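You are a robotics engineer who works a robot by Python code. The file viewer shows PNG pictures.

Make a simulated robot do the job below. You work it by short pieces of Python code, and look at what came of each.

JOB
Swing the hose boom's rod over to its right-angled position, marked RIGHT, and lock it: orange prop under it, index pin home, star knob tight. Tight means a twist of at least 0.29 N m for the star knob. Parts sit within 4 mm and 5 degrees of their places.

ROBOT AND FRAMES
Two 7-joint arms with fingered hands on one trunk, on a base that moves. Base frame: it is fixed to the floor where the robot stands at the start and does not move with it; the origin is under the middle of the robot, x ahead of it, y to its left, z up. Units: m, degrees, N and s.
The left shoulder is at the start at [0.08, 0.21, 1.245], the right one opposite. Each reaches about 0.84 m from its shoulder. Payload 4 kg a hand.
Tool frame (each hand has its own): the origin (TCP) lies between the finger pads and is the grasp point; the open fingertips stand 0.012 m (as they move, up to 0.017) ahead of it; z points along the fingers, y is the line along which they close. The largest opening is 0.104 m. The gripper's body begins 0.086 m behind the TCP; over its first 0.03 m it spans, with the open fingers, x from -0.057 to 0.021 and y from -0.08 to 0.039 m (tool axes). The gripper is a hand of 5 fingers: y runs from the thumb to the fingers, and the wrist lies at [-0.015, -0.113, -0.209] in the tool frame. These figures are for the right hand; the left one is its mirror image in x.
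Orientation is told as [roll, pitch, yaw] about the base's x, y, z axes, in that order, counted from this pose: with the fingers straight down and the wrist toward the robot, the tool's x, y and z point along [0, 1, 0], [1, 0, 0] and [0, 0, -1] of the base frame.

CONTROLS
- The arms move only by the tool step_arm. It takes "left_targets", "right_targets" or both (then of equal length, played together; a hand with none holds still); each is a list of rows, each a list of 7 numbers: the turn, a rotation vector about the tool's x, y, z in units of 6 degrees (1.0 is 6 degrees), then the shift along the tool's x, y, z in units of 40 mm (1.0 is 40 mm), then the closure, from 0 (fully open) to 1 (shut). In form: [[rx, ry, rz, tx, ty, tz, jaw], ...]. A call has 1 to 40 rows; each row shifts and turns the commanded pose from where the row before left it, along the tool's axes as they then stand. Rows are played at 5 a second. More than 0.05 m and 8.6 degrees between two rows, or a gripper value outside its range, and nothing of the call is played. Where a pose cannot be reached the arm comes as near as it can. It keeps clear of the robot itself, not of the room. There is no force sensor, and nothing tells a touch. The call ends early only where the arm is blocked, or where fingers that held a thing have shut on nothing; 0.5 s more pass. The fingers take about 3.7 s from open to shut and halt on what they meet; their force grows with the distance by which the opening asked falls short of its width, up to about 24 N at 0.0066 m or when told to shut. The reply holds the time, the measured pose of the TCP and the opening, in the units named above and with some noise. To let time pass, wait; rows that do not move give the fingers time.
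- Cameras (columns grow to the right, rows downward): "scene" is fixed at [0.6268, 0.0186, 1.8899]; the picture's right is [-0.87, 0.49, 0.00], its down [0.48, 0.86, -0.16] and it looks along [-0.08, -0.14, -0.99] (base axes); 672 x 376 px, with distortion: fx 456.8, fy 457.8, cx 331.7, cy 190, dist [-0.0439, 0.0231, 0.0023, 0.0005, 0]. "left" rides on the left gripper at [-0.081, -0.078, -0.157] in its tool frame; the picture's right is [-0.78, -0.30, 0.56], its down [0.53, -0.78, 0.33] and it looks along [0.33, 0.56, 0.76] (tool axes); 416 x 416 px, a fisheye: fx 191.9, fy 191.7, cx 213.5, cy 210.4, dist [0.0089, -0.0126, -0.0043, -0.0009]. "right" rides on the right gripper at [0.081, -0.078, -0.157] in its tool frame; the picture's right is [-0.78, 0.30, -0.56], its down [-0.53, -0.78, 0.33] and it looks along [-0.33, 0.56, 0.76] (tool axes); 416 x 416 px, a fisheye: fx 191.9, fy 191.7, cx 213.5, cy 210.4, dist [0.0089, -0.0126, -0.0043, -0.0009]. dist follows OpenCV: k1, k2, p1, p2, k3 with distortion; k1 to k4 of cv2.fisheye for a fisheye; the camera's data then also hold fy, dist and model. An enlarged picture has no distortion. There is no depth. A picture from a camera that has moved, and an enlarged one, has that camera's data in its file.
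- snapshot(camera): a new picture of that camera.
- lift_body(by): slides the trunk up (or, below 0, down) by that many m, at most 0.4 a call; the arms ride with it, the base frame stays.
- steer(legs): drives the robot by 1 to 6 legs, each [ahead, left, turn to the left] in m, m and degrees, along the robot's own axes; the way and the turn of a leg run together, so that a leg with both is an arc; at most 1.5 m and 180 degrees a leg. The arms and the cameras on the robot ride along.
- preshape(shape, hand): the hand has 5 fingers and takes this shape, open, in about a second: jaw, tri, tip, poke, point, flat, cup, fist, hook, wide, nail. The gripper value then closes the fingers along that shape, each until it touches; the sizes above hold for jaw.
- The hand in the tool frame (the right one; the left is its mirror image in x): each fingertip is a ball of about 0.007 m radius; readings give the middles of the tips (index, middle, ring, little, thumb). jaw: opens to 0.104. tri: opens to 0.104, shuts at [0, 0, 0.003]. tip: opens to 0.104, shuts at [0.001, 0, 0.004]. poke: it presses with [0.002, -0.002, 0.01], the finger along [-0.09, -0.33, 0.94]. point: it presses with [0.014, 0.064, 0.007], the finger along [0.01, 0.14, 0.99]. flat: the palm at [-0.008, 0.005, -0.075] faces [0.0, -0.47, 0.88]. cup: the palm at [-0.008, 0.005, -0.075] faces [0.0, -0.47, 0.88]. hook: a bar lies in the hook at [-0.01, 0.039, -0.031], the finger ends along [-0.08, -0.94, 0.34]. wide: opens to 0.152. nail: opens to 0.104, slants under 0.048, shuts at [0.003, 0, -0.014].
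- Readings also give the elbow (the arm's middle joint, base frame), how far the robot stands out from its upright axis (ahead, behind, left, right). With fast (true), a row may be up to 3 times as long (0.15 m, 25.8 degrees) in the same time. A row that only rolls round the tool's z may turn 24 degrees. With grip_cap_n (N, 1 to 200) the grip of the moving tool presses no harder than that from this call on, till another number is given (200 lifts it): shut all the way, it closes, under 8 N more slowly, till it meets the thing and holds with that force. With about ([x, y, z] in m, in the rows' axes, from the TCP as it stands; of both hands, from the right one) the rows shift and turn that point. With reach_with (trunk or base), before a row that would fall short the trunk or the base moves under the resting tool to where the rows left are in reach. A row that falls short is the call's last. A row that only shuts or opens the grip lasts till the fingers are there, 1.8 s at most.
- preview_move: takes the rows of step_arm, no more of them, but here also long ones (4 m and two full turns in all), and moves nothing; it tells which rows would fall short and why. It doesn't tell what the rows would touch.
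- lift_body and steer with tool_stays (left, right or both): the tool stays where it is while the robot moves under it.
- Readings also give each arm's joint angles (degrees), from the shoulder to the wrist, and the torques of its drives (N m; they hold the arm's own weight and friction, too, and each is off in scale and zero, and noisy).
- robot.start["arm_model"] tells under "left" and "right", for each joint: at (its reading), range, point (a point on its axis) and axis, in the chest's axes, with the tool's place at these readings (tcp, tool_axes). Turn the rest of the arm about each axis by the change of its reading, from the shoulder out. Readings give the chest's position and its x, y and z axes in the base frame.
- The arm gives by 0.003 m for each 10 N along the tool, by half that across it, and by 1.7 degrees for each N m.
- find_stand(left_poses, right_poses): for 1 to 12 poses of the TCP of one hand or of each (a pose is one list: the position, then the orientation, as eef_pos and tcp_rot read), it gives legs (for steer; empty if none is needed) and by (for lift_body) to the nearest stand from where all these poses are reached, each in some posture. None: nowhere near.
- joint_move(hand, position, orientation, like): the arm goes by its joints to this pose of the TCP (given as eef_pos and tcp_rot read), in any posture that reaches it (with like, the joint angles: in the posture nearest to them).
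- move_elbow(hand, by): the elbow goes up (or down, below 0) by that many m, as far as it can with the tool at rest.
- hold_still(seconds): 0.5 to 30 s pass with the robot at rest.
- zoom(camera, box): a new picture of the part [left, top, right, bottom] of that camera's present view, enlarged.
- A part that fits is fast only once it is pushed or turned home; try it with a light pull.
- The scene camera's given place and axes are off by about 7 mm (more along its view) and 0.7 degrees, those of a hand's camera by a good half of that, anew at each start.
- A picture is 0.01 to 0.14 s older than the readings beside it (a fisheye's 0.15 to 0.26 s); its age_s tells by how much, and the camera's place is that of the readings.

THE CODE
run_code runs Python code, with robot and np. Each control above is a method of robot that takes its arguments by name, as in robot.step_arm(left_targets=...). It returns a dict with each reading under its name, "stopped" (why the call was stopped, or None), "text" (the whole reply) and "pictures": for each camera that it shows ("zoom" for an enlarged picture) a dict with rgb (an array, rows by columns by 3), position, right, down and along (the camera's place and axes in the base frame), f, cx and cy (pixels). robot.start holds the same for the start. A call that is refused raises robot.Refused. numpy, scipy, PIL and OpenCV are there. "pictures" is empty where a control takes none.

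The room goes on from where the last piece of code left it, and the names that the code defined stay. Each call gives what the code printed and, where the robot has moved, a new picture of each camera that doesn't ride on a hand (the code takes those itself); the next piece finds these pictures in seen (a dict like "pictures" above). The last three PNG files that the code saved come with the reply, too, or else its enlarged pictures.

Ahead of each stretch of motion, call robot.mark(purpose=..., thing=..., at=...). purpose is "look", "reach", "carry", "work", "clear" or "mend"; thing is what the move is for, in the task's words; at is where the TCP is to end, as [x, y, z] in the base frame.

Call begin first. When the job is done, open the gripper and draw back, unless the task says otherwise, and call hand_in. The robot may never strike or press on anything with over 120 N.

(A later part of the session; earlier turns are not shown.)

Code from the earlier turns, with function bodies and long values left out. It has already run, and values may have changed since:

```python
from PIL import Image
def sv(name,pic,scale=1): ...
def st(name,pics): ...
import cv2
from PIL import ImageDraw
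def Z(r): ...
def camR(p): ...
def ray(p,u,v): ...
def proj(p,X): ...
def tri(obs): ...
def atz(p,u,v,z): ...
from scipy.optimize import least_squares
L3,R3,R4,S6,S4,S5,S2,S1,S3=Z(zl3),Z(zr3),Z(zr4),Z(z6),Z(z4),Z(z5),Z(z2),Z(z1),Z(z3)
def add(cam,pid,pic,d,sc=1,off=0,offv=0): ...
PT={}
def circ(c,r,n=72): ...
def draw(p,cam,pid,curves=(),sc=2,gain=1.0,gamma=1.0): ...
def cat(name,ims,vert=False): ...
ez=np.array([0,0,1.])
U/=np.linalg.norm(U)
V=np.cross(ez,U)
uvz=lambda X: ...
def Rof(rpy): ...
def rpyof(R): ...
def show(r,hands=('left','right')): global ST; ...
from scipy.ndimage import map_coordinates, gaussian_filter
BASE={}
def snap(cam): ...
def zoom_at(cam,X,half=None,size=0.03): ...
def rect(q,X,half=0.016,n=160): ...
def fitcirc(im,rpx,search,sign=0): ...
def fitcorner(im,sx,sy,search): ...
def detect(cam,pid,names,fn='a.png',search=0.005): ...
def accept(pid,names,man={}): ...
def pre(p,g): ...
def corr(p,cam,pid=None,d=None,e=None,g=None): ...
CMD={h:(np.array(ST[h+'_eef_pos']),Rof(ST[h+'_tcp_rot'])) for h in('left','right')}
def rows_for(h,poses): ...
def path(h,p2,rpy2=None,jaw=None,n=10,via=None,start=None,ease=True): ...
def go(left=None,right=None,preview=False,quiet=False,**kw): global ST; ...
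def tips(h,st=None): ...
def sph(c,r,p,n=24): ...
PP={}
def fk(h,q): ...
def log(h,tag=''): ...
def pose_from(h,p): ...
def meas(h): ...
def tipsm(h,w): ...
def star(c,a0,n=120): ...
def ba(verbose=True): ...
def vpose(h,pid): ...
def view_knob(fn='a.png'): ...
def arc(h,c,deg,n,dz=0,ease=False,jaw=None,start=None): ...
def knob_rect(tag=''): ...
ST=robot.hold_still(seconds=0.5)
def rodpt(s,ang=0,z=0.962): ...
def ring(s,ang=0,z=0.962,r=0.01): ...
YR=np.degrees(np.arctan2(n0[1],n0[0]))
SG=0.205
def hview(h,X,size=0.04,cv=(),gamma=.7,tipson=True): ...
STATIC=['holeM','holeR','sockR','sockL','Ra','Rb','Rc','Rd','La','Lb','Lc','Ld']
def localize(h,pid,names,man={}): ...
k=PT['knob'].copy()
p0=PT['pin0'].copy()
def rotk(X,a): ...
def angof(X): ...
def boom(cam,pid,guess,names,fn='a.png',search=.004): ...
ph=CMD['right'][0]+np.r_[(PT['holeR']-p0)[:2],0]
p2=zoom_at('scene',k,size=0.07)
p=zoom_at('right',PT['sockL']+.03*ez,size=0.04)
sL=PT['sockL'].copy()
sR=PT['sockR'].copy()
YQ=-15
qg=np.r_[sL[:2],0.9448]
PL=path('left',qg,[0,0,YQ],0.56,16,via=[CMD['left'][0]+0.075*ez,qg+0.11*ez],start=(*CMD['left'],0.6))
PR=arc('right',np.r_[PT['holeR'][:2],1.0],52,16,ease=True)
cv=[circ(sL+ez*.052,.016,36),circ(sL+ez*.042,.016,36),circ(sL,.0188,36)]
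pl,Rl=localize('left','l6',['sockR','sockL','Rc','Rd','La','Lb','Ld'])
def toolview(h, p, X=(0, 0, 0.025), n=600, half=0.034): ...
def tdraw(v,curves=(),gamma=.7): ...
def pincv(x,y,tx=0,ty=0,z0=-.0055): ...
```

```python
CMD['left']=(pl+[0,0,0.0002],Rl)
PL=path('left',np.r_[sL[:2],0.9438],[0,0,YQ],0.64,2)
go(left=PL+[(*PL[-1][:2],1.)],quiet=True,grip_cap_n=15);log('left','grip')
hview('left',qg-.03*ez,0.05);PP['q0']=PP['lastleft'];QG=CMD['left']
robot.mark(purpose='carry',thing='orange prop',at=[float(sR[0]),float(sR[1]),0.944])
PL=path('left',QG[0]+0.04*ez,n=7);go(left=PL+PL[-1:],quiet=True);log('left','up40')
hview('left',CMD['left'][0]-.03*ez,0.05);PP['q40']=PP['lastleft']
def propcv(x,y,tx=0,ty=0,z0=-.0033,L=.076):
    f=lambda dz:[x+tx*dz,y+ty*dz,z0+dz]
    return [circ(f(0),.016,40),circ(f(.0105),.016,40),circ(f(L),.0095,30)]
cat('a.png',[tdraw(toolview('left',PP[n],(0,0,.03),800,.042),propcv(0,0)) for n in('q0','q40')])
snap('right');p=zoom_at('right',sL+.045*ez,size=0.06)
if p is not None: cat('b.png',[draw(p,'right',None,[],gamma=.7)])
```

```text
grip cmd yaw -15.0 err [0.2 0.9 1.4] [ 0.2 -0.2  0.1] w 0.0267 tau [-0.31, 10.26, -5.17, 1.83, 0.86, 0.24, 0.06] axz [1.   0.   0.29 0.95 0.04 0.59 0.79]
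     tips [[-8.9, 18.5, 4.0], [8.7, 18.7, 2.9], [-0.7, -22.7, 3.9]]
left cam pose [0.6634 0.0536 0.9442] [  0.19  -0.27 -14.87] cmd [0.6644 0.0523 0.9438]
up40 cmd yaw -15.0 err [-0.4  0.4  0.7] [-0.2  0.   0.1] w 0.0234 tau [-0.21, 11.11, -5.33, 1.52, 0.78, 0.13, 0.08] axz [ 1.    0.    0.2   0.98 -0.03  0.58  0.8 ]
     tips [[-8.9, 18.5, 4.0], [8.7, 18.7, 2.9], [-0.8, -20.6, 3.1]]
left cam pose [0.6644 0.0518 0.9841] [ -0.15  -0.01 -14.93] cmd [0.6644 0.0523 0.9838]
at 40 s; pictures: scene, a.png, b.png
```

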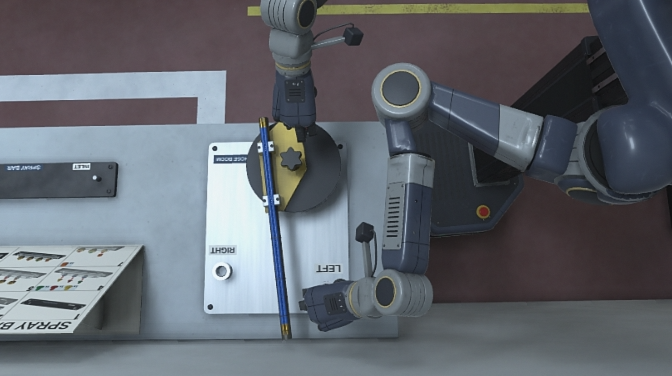

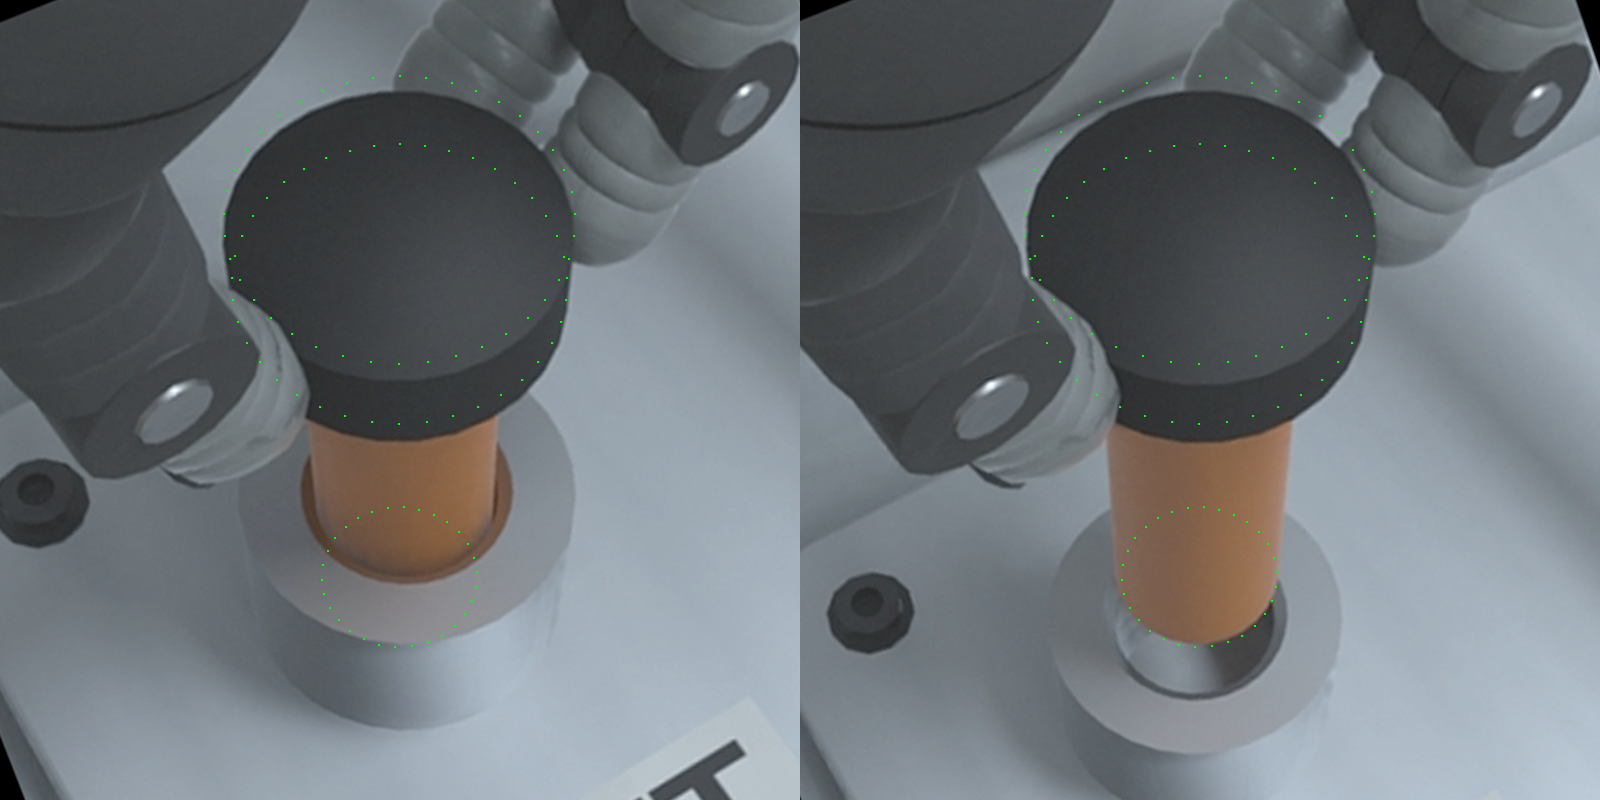

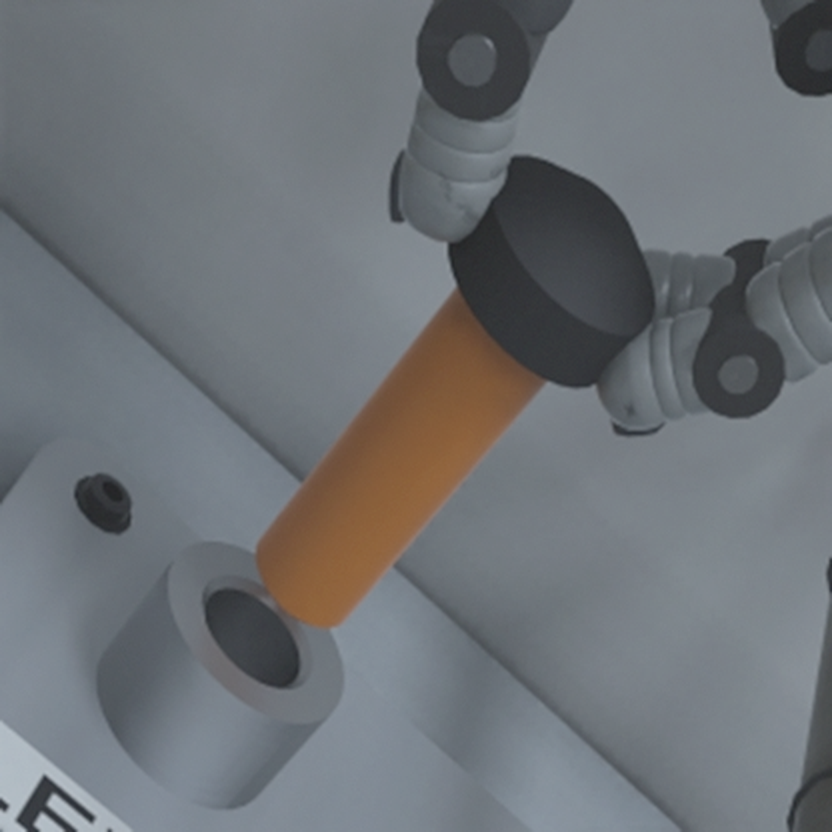

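```python
qh=np.r_[sR[:2],0.978]
PL=path('left',qh,n=19,via=[CMD['left'][0]+0.145*ez,qh+0.135*ez])
go(left=PL,preview=True)
r_=go(left=PL+PL[-1:]*2)
hview('left',CMD['left'][0]-.04*ez,0.05);PP['qh']=PP['lastleft']
cat('a.png',[tdraw(toolview('left',PP[n],(0,0,.04),800,.042),propcv(0,0)) for n in('q40','qh')])
snap('right');p=zoom_at('right',sR+.045*ez,size=0.06)
cat('c.png',[draw(BASE['right'],'right',None)]+([draw(p,'right',None,[],gamma=.7)] if p is not None else []))
detect('left','l7',STATIC,'b.png',search=.004)
```

```text
every row is in reach
left fingertips at the last pose, as now bent (base frame): [[0.858, -0.104, 0.975], [0.862, -0.086, 0.976], [0.844, -0.065, 1.045], [0.846, -0.053, 1.05], [0.821, -0.086, 0.976]]
t 44.8 stopped None base [0.0631, -0.0852, -24.0] chest [0.0669, -0.0862, 1.2448]
left [0.8426, -0.091, 0.9777] [-0.3, 0.0, -14.9] w 0.0235 tri elbow [0.4424, -0.123, 1.1844] v=0.102
   q [-13.4, 79.1, 80.3, 49.6, -56.8, -57.3, -31.5] tau [-0.65, 15.96, -4.58, 2.0, 0.4, 0.69, 0.05]
   tips [[-0.0079, 0.019, 0.0037], [0.0085, 0.0181, 0.0036], [0.0243, -0.0044, -0.0662], [0.0368, -0.0056, -0.0711], [-0.0002, -0.0204, 0.0029]]
   err left [ 0.3 -0.1 -0.3] [-0.3  0.   0.1]
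left cam pose [ 0.8414 -0.0907  0.9776] [ -0.28   0.04 -14.98] cmd [ 0.8423 -0.0909  0.978 ]
l7 sockR [-1.9  0.3] r 18.89 | l7 sockL [-0.8  0.3] r 18.89 | l7 Ra [-1.8  0.5] r 0.48 | l7 Rb [-1.9  0.8] r 0.48 | l7 Rc [-2.1  0.7] r 0.48 | l7 Rd [-2.   0.5] r 0.48 | l7 La [-0.8  0.5] r 0.48 | l7 Lb [-0.9  0.4] r 0.48 | l7 Lc [-1.1  0.5] r 0.48 | l7 Ld [-1.1  0.5] r 0.48 |
at 45 s; pictures: scene, a.png, c.png, b.png
```

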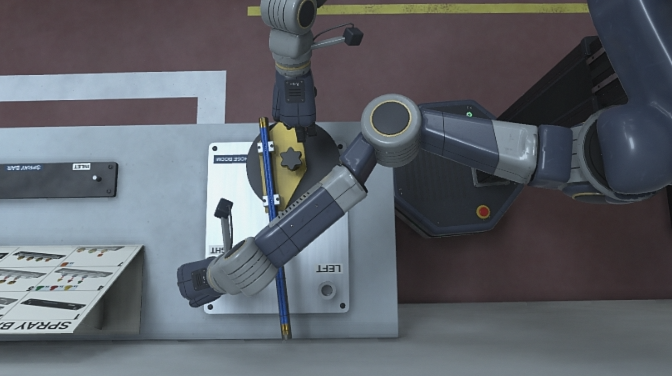

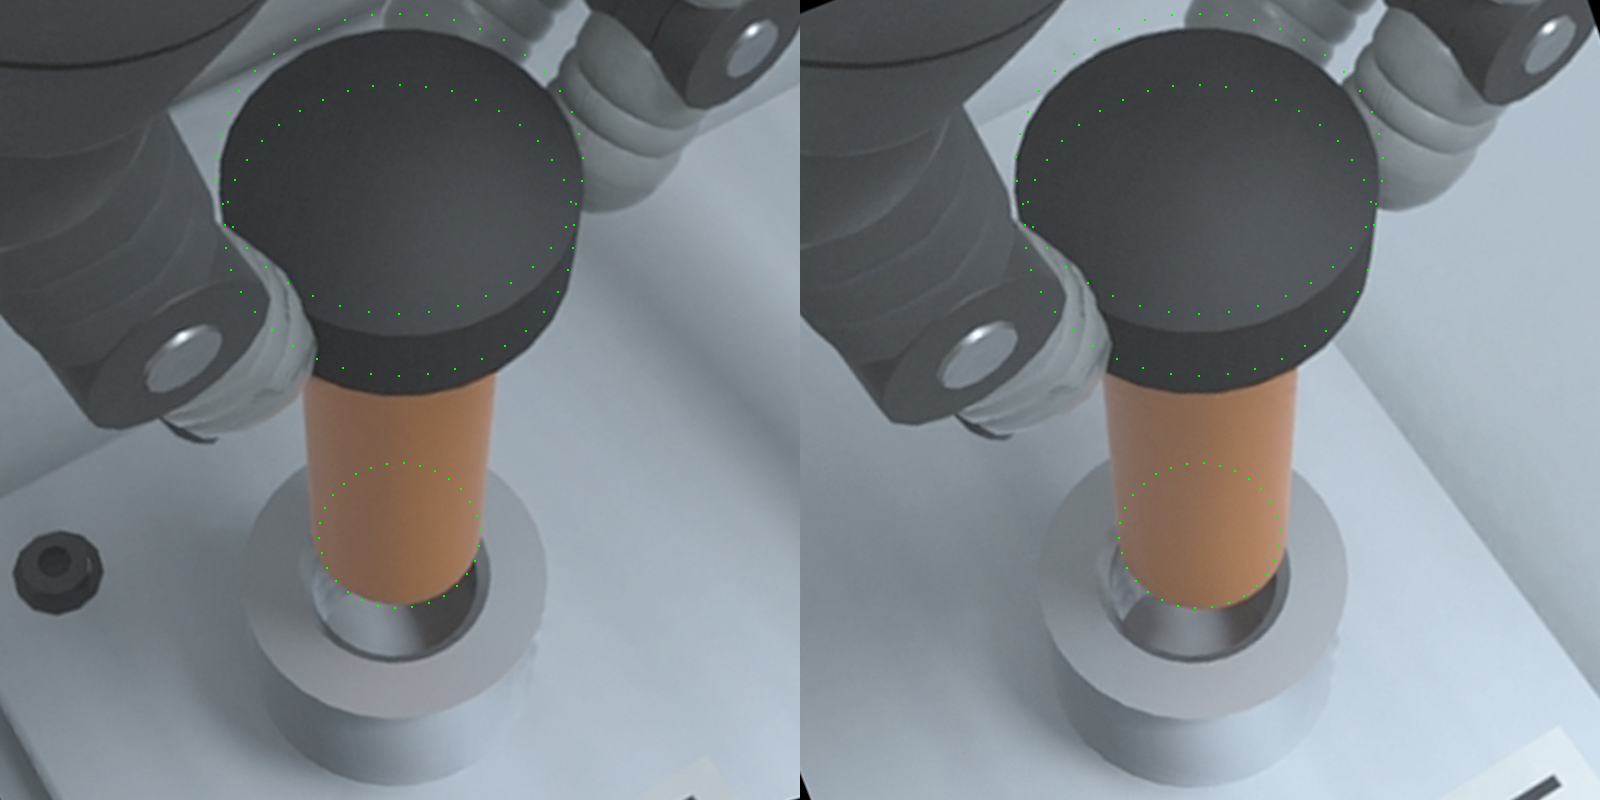

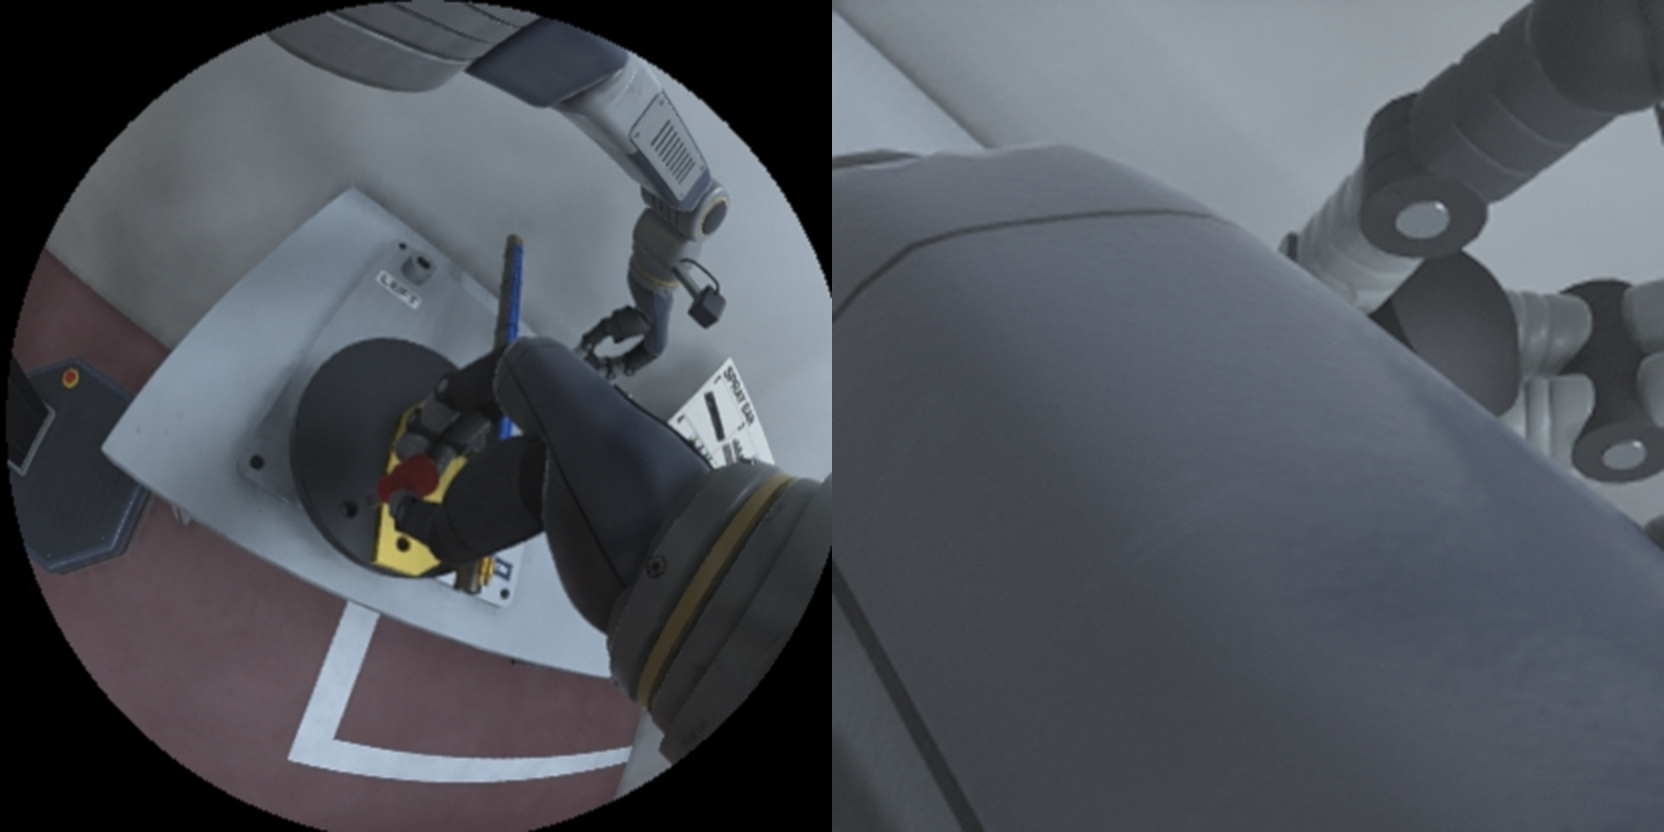

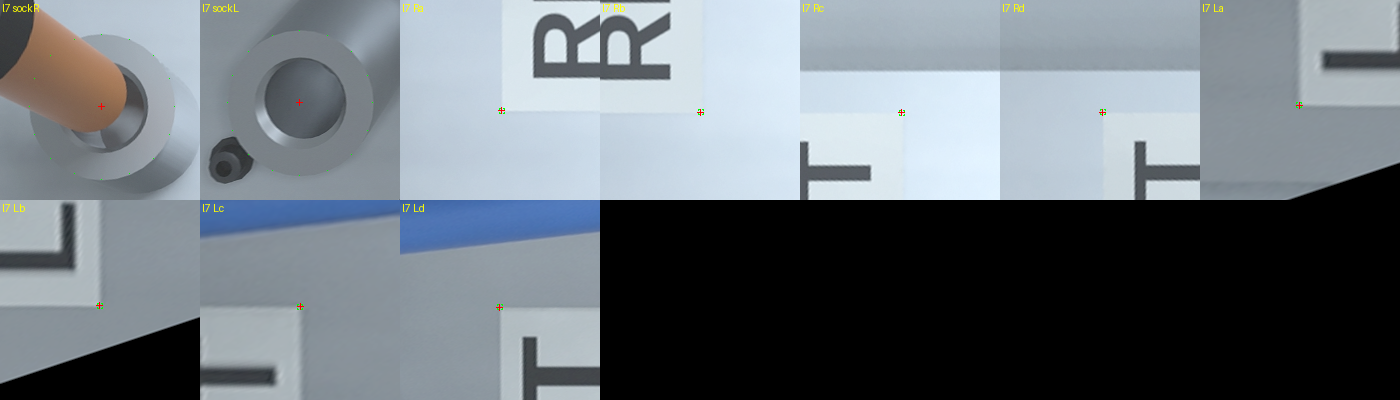

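```python
pl,Rl=localize('left','l7',['sockR','sockL','Ra','Rb','Rc','Rd','La','Lb','Lc','Ld'])
print('socket in tool',Rl.T@(sR-pl))
def fit3d(v,c0,r,fixz=None,arcs=None,it=4,rng=(10,5,3,2),chan=None):
    # fit a circle normal to the tool z (centre x,y,z) to edges in a tool view
    g=gaussian_filter(v['rgb'].astype(float),(1.5,1.5,0));c=np.array(c0,float)
    a=np.linspace(0,2*np.pi,120,endpoint=False);dirs=np.c_[np.cos(a),np.sin(a),0*a]
    for R_ in rng:
        uv=proj(v,c+r*dirs);t=np.roll(uv,-1,0)-np.roll(uv,1,0);nn=np.c_[t[:,1],-t[:,0]];nn/=np.linalg.norm(nn,axis=1)[:,None]
        cc=proj(v,c)[0];pa=np.degrees(np.arctan2(-(uv[:,1]-cc[1]),uv[:,0]-cc[0]))
        ok=np.ones(len(a),bool) if arcs is None else np.any([((pa-lo)%360)<(hi-lo) for lo,hi in arcs],axis=0)
        s=np.arange(-R_,R_+.01,.25);P=uv[:,None]+s[None,:,None]*nn[:,None]
        val=np.stack([map_coordinates(g[...,ch],[P[...,1],P[...,0]],order=1) for ch in range(3)],-1)
        gr=np.linalg.norm(np.gradient(val,axis=1),axis=-1);E=uv+s[gr.argmax(1)][:,None]*nn
        f=lambda x:(((proj(v,np.r_[x[:2],x[2] if fixz is None else fixz]+r*dirs)-E)*nn).sum(1))[ok]
        so=least_squares(f,c,x_scale=.001,loss='cauchy',f_scale=.7);c=so.x
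        if fixz is not None:c[2]=fixz
    return c,round(float(np.median(np.abs(so.fun))),2)
for n,z in(('q0',.049),('q40',.089),('qh',.083)):
    v=toolview('left',PP[n],(0,0,.04),800,.042)
    print(n,'sock',fit3d(v,[-.001,-.001,z],.0189,arcs=[(170,400)],rng=(16,6,3,2)),fit3d(v,[-.001,-.001,z],.0189,z,arcs=[(170,400)],rng=(16,6,3,2)))
    print('   head',fit3d(v,[-.001,-.001,-.003],.016,-.003,arcs=[(0,180)]),'foot',fit3d(v,[0,0,.072],.0095,.071,arcs=[(180,360)]) if n!='q0' else '')
```

```text
l7 pose [ 0.8428 -0.0913  0.9787] [ -0.25  -0.03 -14.85] cmd [ 0.8423 -0.0909  0.978 ] [  0.   0. -15.] res {'sockR': 0.2, 'sockL': 0.3, 'Ra': 0.2, 'Rb': 0.8, 'Rc': 0.3, 'Rd': 0.5, 'La': 0.3, 'Lb': 0.4, 'Lc': 0.1, 'Ld': 0.2}
socket in tool [ 0.0007 -0.0006  0.0837]
q0 sock (array([-0.0012, -0.0002,  0.0479]), 0.27) (array([-0.0009,  0.0002,  0.049 ]), 0.56)
   head (array([-0.001 , -0.0011, -0.003 ]), 0.27) foot 
q40 sock (array([0.0011, 0.0001, 0.0857]), 0.19) (array([0.0019, 0.001 , 0.089 ]), 0.82)
   head (array([-0.0011, -0.001 , -0.003 ]), 0.73) foot (array([ 0.    , -0.0004,  0.071 ]), 0.55)
qh sock (array([ 0.0002, -0.001 ,  0.0821]), 0.25) (array([ 0.0004, -0.0008,  0.083 ]), 0.27)
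   head (array([-0.0009, -0.0011, -0.003 ]), 0.51) foot (array([-0.0009, -0.0004,  0.071 ]), 0.72)
at 45 s; pictures: none, as the robot has not moved
```

```python
q1=CMD['left'][0]+Rl@np.array([0.0012,-0.0005,0]);q1[2]=CMD['left'][0][2]
PL=[(q1-dz*ez,CMD['left'][1],1.) for dz in(.002,.005,.008,.011,.014,.017)]
go(left=PL,quiet=True);log('left','in17')
hview('left',CMD['left'][0]-.04*ez,0.05);PP['q17']=PP['lastleft']
v=toolview('left',PP['q17'],(0,0,.04),800,.042)
print(fit3d(v,[-.001,-.001,.066],.0189,arcs=[(170,400)],rng=(16,6,3,2)),fit3d(v,[-.001,-.001,-.003],.016,-.003,arcs=[(0,180)]))
cat('a.png',[tdraw(v,propcv(-.001,-.001))])
```

```text
in17 cmd yaw -15.0 err [-0.2  1.8  0.7] [-0.3  0.   0.1] w 0.0235 tau [-0.88, 15.28, -4.11, 1.86, 0.53, 0.71, -0.02] axz [1.   0.   0.2  0.97 0.04 0.33 0.8 ]
     tips [[-7.9, 19.0, 3.7], [8.5, 18.1, 3.6], [-0.2, -20.4, 2.9]]
left cam pose [ 0.8427 -0.0897  0.9599] [ -0.2    0.02 -14.94] cmd [ 0.8421 -0.0896  0.961 ]
(array([-0.0019, -0.0006,  0.0653]), 0.26) (array([-0.0009, -0.0012, -0.003 ]), 0.41)
at 46 s; pictures: scene, a.png
```

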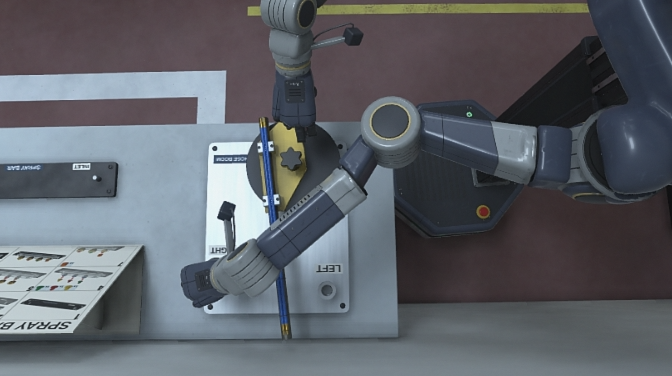

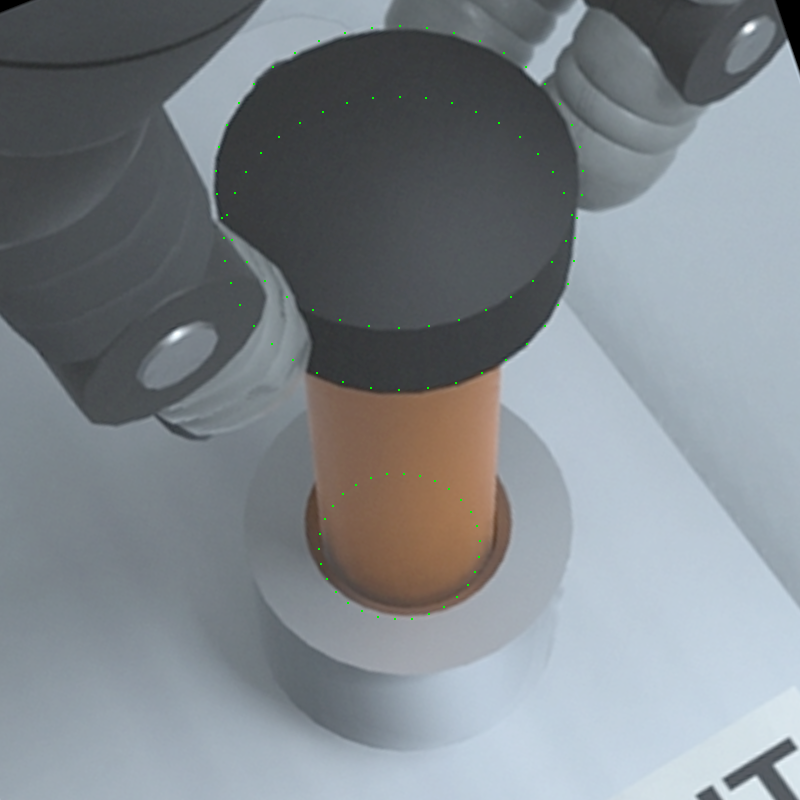

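```python
q2=CMD['left'][0]+Rl@np.array([-0.0007,0.0002,0])-0.0197*ez
robot.mark(purpose='work',thing='orange prop',at=[float(x) for x in q2])
PL=path('left',q2,n=7)
go(left=PL+PL[-1:],quiet=True);log('left','home')
hview('left',CMD['left'][0]-.04*ez,0.05);PP['qhome']=PP['lastleft']
v=toolview('left',PP['qhome'],(0,0,.04),800,.042)
print(fit3d(v,[-.001,-.001,.048],.0189,arcs=[(170,400)],rng=(16,6,3,2)),fit3d(v,[-.001,-.001,-.003],.016,-.003,arcs=[(0,180)]))
cat('a.png',[tdraw(toolview('left',PP[n],(0,0,.03),800,.042),propcv(-.001,-.001)) for n in('q0','qhome')])
```

```text
home cmd yaw -15.0 err [-0.1  1.   2.9] [-0.2 -0.1  0.1] w 0.0234 tau [-0.14, 13.81, -3.29, 1.44, 0.13, 0.38, 0.03] axz [1.   0.   0.24 0.96 0.07 0.33 0.79]
     tips [[-7.9, 19.0, 3.7], [8.5, 18.1, 3.6], [-0.2, -20.4, 2.9]]
left cam pose [ 0.8442 -0.0895  0.9431] [ -0.18  -0.05 -14.96] cmd [ 0.8421 -0.0903  0.9413]
(array([-0.0009, -0.0005,  0.0477]), 0.25) (array([-0.0008, -0.0011, -0.003 ]), 0.52)
at 48 s; pictures: scene, a.png
```

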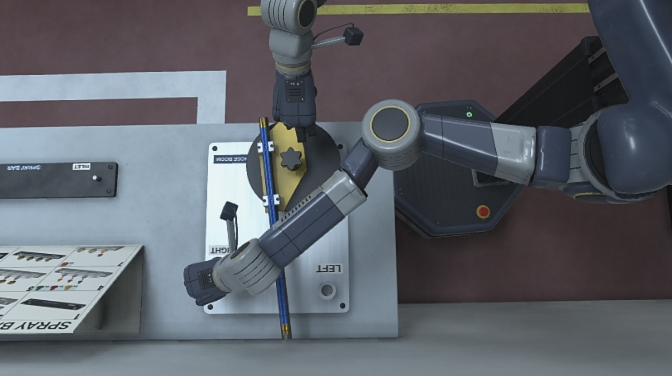

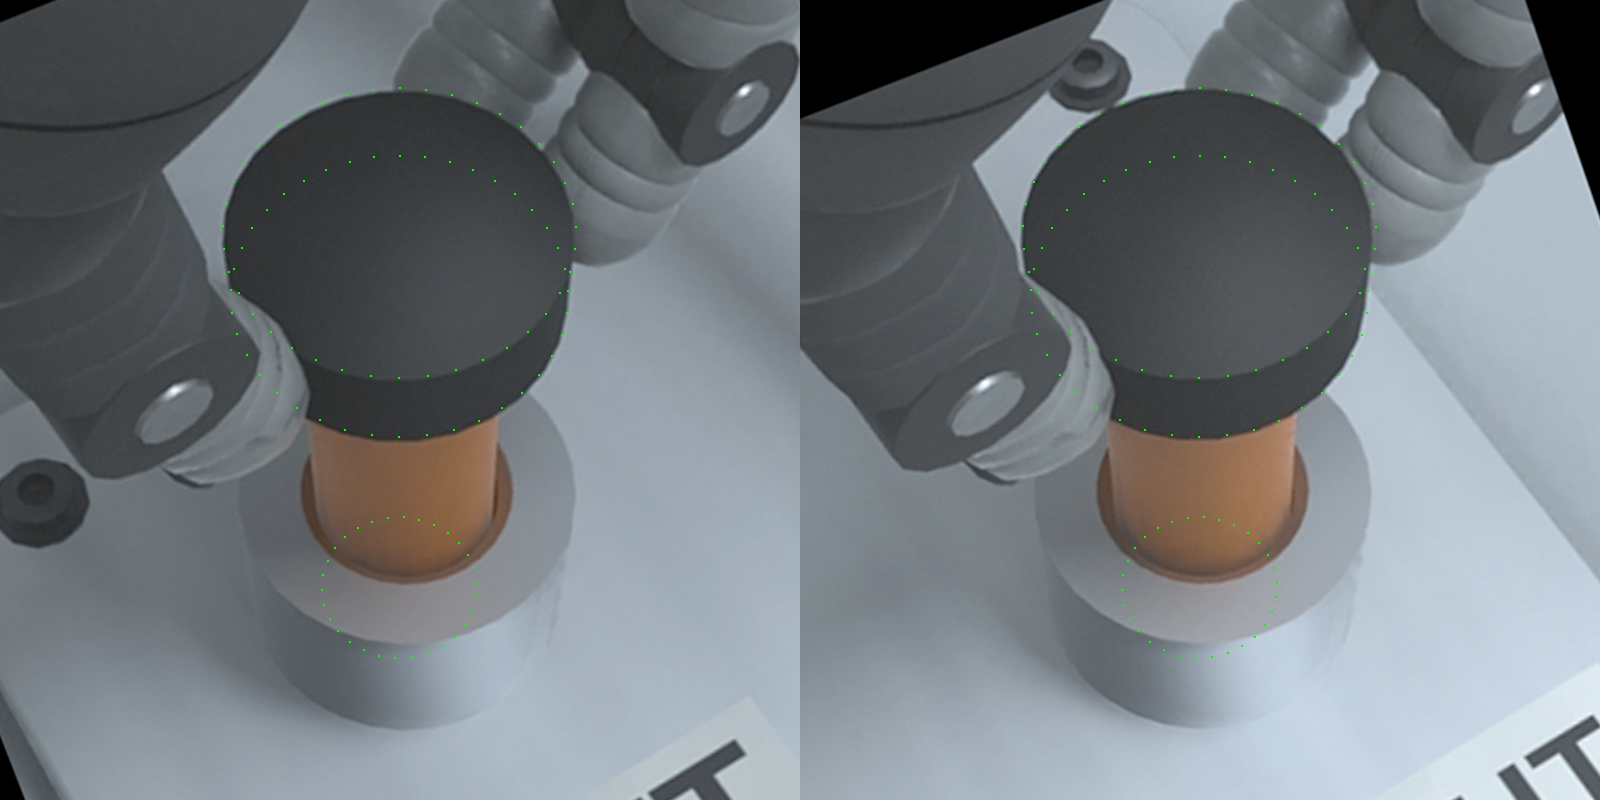

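```python
A0=-18.7
rg=rodpt(SG,A0,0.966)
robot.mark(purpose='reach',thing="hose boom's rod",at=[float(x) for x in rg])
go(left=[(CMD['left'][0],CMD['left'][1],0.58)],quiet=True)
PL=path('left',rg,[0,0,YR+A0],0.6,15,via=[CMD['left'][0]+0.10*ez,rg+0.085*ez])
r_=go(left=PL+PL[-1:])
a=hview('left',rg,0.035,[ring(SG,A0)])
p=zoom_at('left',sR+.03*ez,size=0.05)
cat('a.png',[a,draw(p,'left',None,[circ(sR+ez*.052,.016,36),circ(sR,.0188,36)],gamma=.7)])
boom('scene','s',A0,['c1','c2','c3','c4'],'b.png')
```

```text
t 53.1 stopped None base [0.0631, -0.0852, -24.0] chest [0.0667, -0.0878, 1.2455]
left [0.7217, -0.0369, 0.9653] [0.0, -0.1, -21.8] w 0.0416 tri elbow [0.383, -0.1678, 1.1701] v=0.034
   q [-27.9, 75.1, 88.5, 87.4, -42.7, -71.2, -62.2] tau [-0.51, 11.7, -5.01, 1.76, 0.79, 0.41, 0.0]
   tips [[-0.0092, 0.0279, 0.004], [0.0088, 0.0283, 0.0035], [0.0257, -0.0074, -0.0559], [0.0363, -0.0084, -0.0624], [-0.0002, -0.0287, 0.0025]]
   err left [-0.4  0.8 -0.7] [ 0.   -0.1   0.04]
left cam pose [ 0.7228 -0.0367  0.9663] [  0.17  -0.17 -21.65] cmd [ 0.7221 -0.0377  0.966 ]
s mc1 [ 0.1 -0.1] r 3.24 | s mc2 [0.3 0.1] r 3.24 | s mc3 [-0.3  0. ] r 3.24 | s mc4 [-0.2  0.2] r 3.24 | 
c1 [ 0.6209 -0.2561  0.9779] ang -18.53 dr 0.1
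c2 [ 0.6451 -0.2656  0.978 ] ang -18.45 dr 0.2
c3 [ 0.6615 -0.1537  0.9781] ang -18.58 dr -0.1
c4 [ 0.6857 -0.1633  0.9781] ang -18.55 dr 0.0
at 53 s; pictures: scene, a.png, b.png
```

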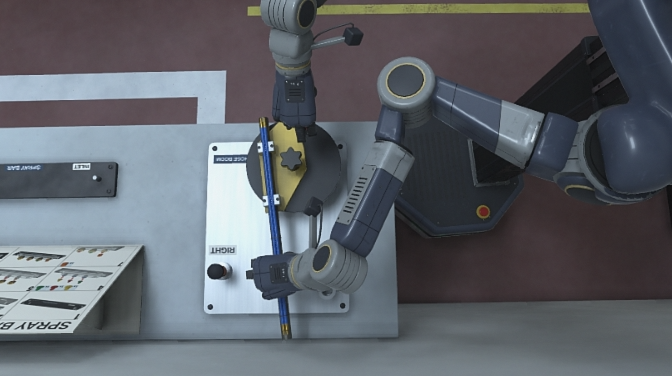

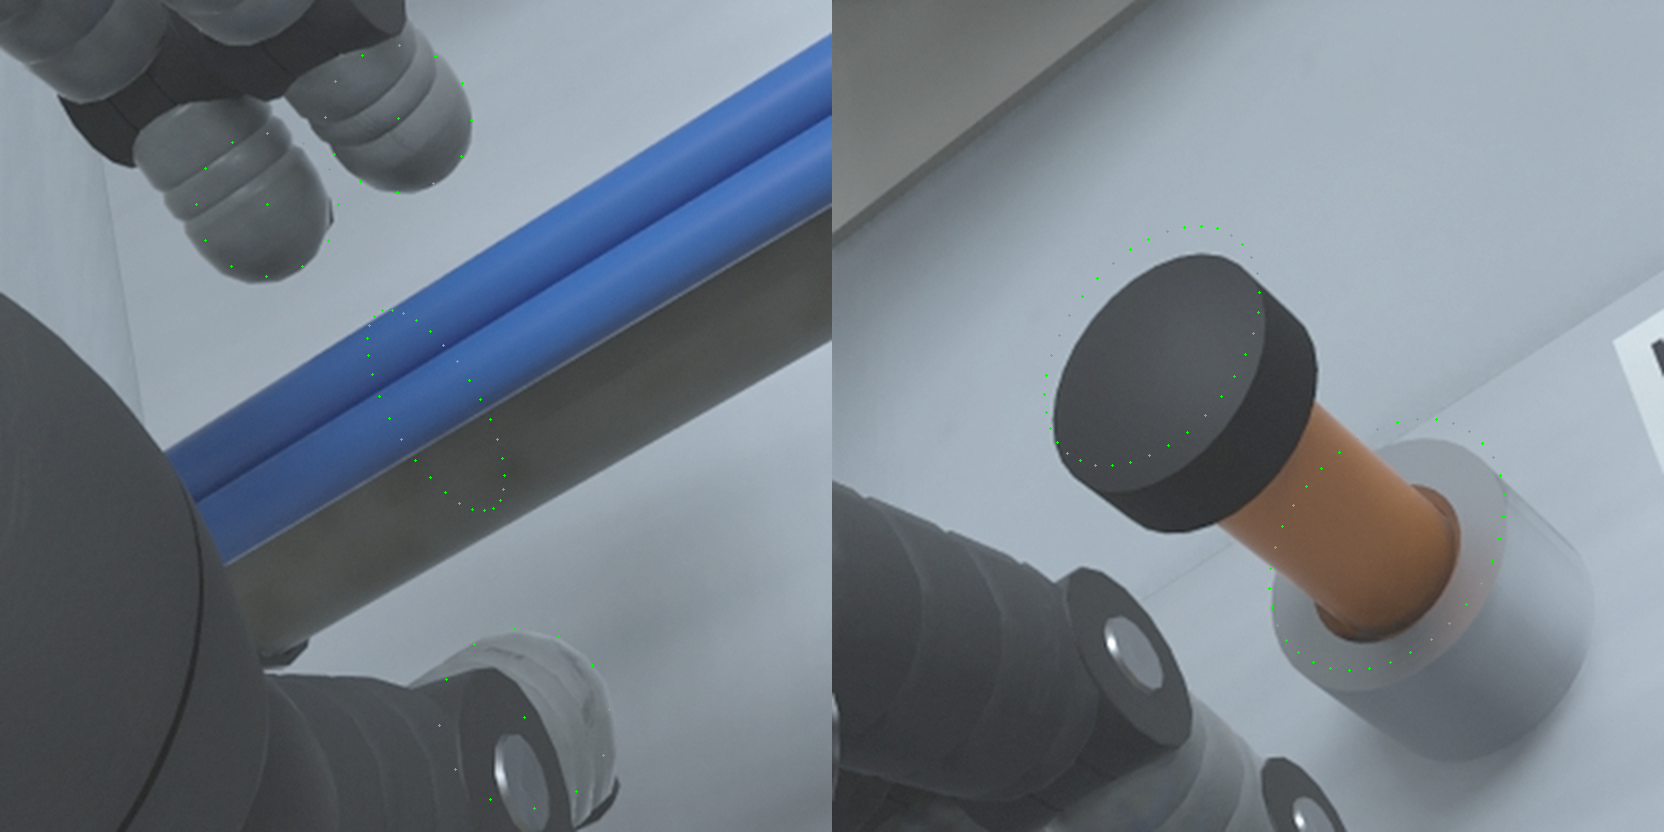

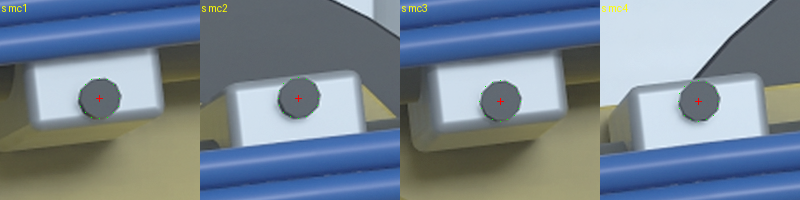

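```python
PL=arc('left',k,-31.1,15,ease=True,jaw=1.)
go(left=PL,preview=True)
go(left=[(*CMD['left'],1.)],quiet=True,grip_cap_n=15);log('left','grip')
robot.mark(purpose='work',thing="hose boom's rod",at=[float(x) for x in PL[-1][0]])
r_=go(left=PL+PL[-1:])
boom('scene','s',-49.6,['c1','c2','c3','c4'],'b.png')
a=hview('right',CMD['right'][0]-0.04*ez,0.04,tipson=False);PP['pinA']=PP['lastright']
cat('a.png',[tdraw(toolview('right',PP[n],(0,0,.035),800,.038),pincv(-.0003,.002)) for n in('pin45','pinA')])
snap('left');p=zoom_at('left',CMD['right'][0]-0.04*ez,size=0.045)
cat('c.png',[draw(BASE['left'],'left',None)]+([draw(p,'left',None,[],gamma=.7)] if p is not None else []))
```

```text
every row is in reach
left fingertips at the last pose, as now bent (base frame): [[0.802, -0.153, 0.963], [0.816, -0.142, 0.963], [0.808, -0.104, 1.023], [0.816, -0.097, 1.029], [0.775, -0.102, 0.964]]
grip cmd yaw -21.8 err [0.1 1.4 1. ] [ 0.  -0.2  0. ] w 0.013 tau [-0.58, 11.32, -4.86, 1.74, 0.37, 0.07, -0.01] axz [ 1.    0.    0.25  0.97 -0.01  0.54  0.79]
     tips [[-9.8, 13.0, 5.2], [8.8, 12.9, 3.4], [0.4, -16.0, 2.6]]
t 58.4 stopped None base [0.0631, -0.0852, -24.0] chest [0.066, -0.0866, 1.2455]
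left [0.7947, -0.1244, 0.9681] [0.0, 0.1, -52.9] w 0.0122 tri elbow [0.4473, -0.1166, 1.1848] v=0.110
   q [-12.0, 78.9, 83.6, 50.6, -42.3, -74.5, -72.7] tau [-2.26, 14.22, -2.59, 0.27, 0.94, -0.51, 0.07]
   tips [[-0.0092, 0.0119, 0.005], [0.0078, 0.0124, 0.0035], [0.025, -0.0049, -0.0642], [0.0365, -0.0064, -0.07], [0.0001, -0.0168, 0.0023]]
   err left [1.5 1.3 2.1] [0.   0.1  0.04]
s mc1 [0.9 0. ] r 3.24 | s mc2 [1.3 0.4] r 3.24 | s mc3 [-0.3  1.4] r 3.24 | s mc4 [0.3 1.7] r 3.24 | 
c1 [ 0.5948 -0.2603  0.9779] ang -48.51 dr -0.2
c2 [ 0.6108 -0.2805  0.978 ] ang -48.49 dr -0.2
c3 [ 0.6812 -0.1922  0.9781] ang -48.63 dr -0.0
c4 [ 0.6975 -0.2127  0.9781] ang -48.61 dr 0.2
right cam pose [ 0.5384 -0.2539  1.0177] [ 0.    0.08 61.98] cmd [ 0.5368 -0.2568  1.0193]
at 58 s; pictures: scene, b.png, a.png, c.png
```

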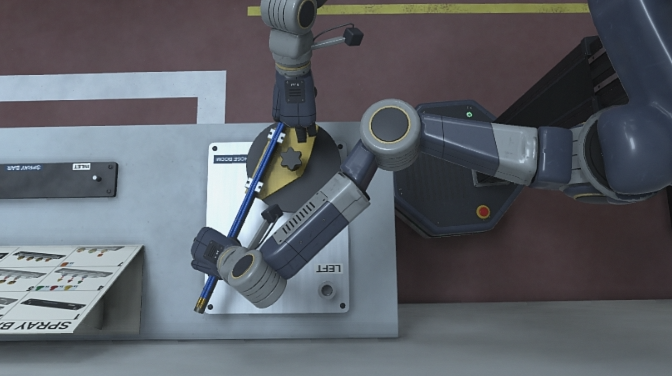

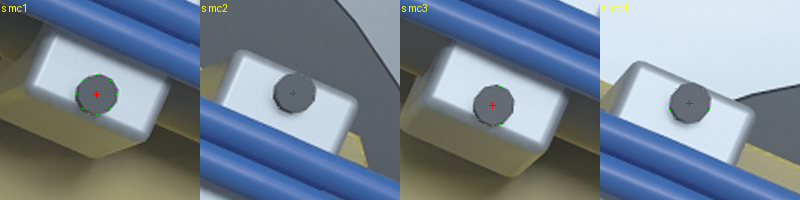

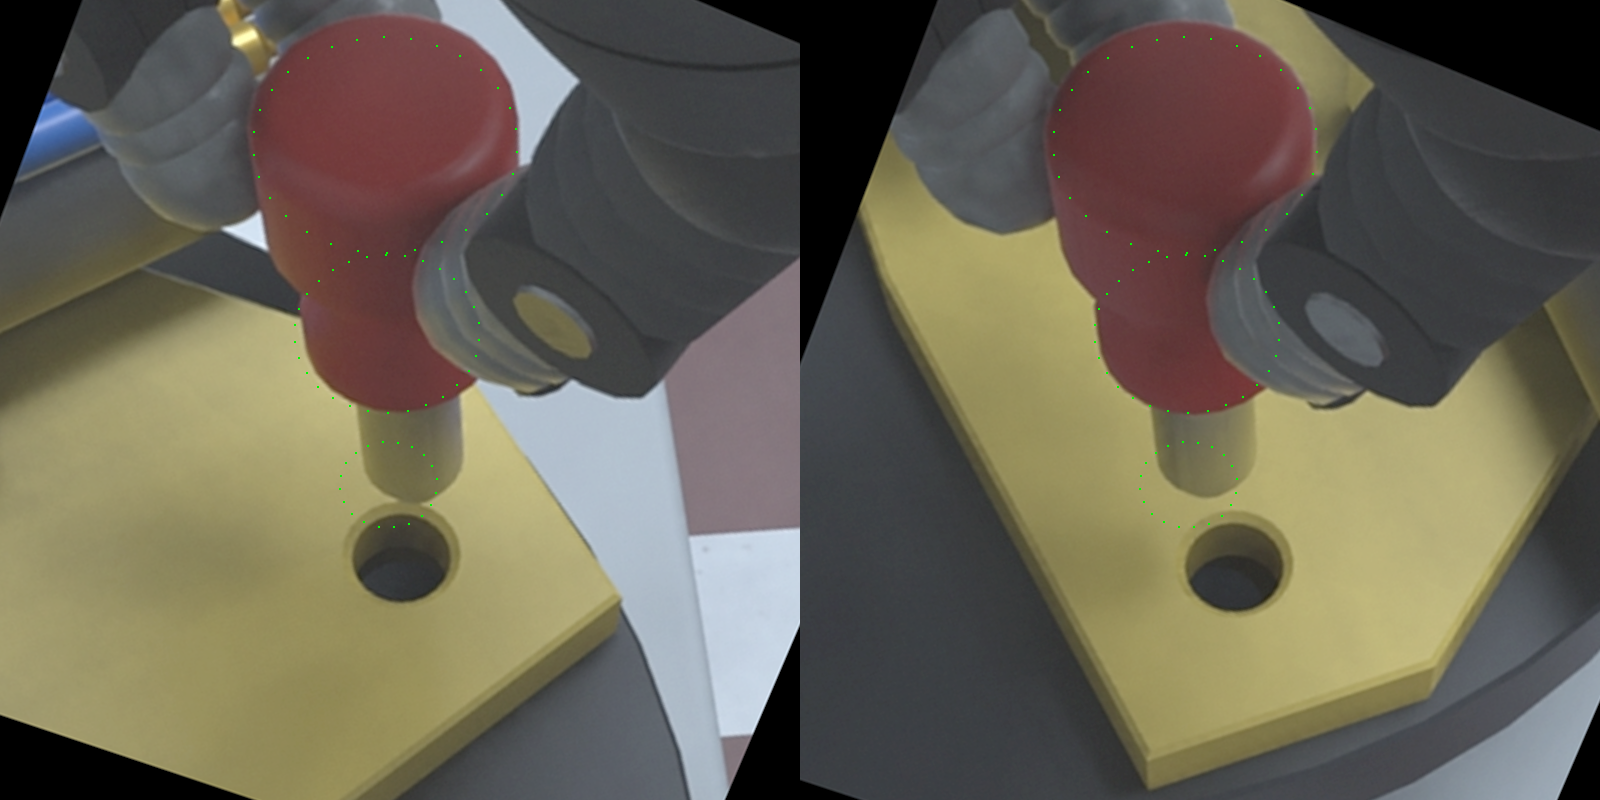

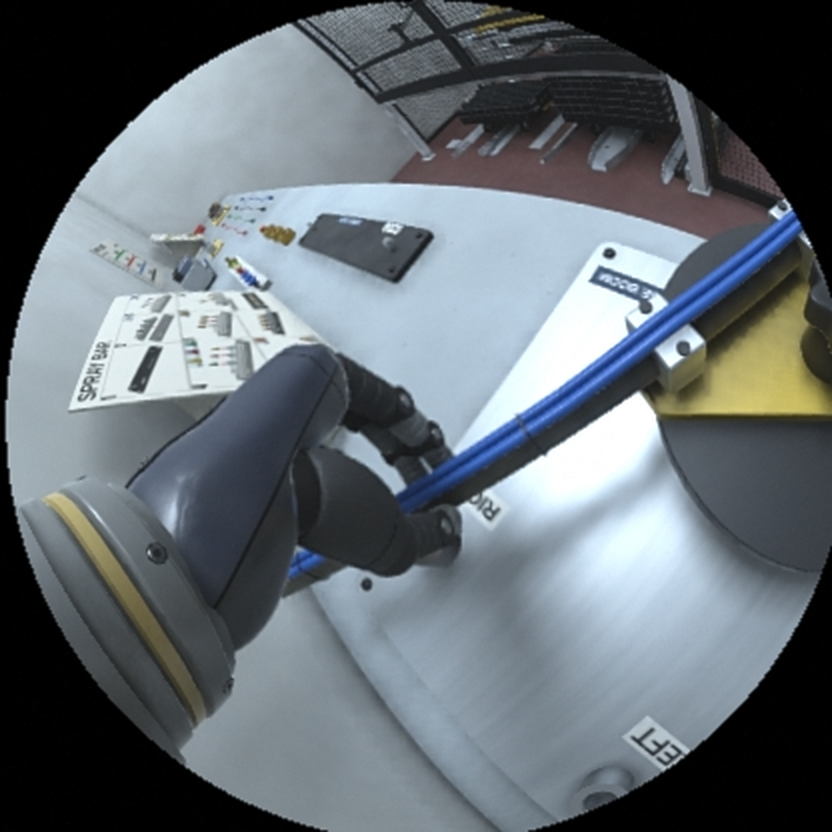

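```python
def knob_angle(p=None,cam='scene',pid='s',show_=None):
    p=p or zoom_at(cam,k,size=0.045);q=corr(p,cam,pid);im,back=rect(q,k-.001*ez,0.03,300)
    g=gaussian_filter(np.log(im.astype(float).mean(2)+10),1.0);gy,gx=np.gradient(g);gm=np.hypot(gx,gy)
    a=np.linspace(0,2*np.pi,240,endpoint=False);best=(-1,)
    for a0 in np.arange(0,60,.5):
        r=(0.0204+0.0033*np.cos(6*(a-np.radians(a0))))
        X=r*np.cos(a);Y=r*np.sin(a);i=149.5-(X*V[0]+Y*V[1])/.0002;j=149.5-(X*U[0]+Y*U[1])/.0002
        for di in range(-4,5,2):
            for dj in range(-4,5,2):
                s=np.sqrt(map_coordinates(gm,[j+dj,i+di],order=1)).mean()
                if s>best[0]:best=(s,a0,i+di,j+dj)
    I=Image.fromarray((255*(im/255.)**.7).astype(np.uint8)).resize((600,600),Image.LANCZOS);d=ImageDraw.Draw(I)
    for i,j in zip(best[2][::3],best[3][::3]):d.point([2*i+.5,2*j+.5],fill=(0,255,0))
    return best[1],I
a1,I1=knob_angle(S5);a2,I2=knob_angle();print('lobes at',a1,a2)
cat('a.png',[I1,I2])
def wrench(h,st,ref):
    p,R,ax,pt=fk(h,st[h+'_joint angles']);J=np.c_[np.cross(ax,p-pt),ax]
    return J
print(wrench('left',ST,None).round(2))
a=hview('left',CMD['left'][0],0.05,tipson=False)
p=zoom_at('scene',sR+.05*ez,size=.08)
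cat('b.png',[a,draw(p,'scene','s',[circ(sR+ez*.052,.016,36)],sc=1.3,gamma=.7)])
```

```text
lobes at 32.0 5.0
[[-0.05  0.6  -0.   -0.    0.    1.  ]
 [ 0.27 -0.06  0.58 -0.21 -0.98  0.  ]
 [-0.07 -0.15 -0.17 -0.96  0.2   0.19]
 [-0.1   0.34  0.07  0.16 -0.15  0.98]
 [ 0.13 -0.16  0.11 -0.79 -0.62  0.04]
 [ 0.17  0.16  0.02  0.52 -0.63  0.58]
 [-0.01 -0.04  0.01 -0.53  0.29  0.8 ]]
left cam pose [ 0.7936 -0.1236  0.9656] [  0.01   0.08 -52.86] cmd [ 0.7932 -0.1257  0.966 ]
at 58 s; pictures: a.png, b.png
```

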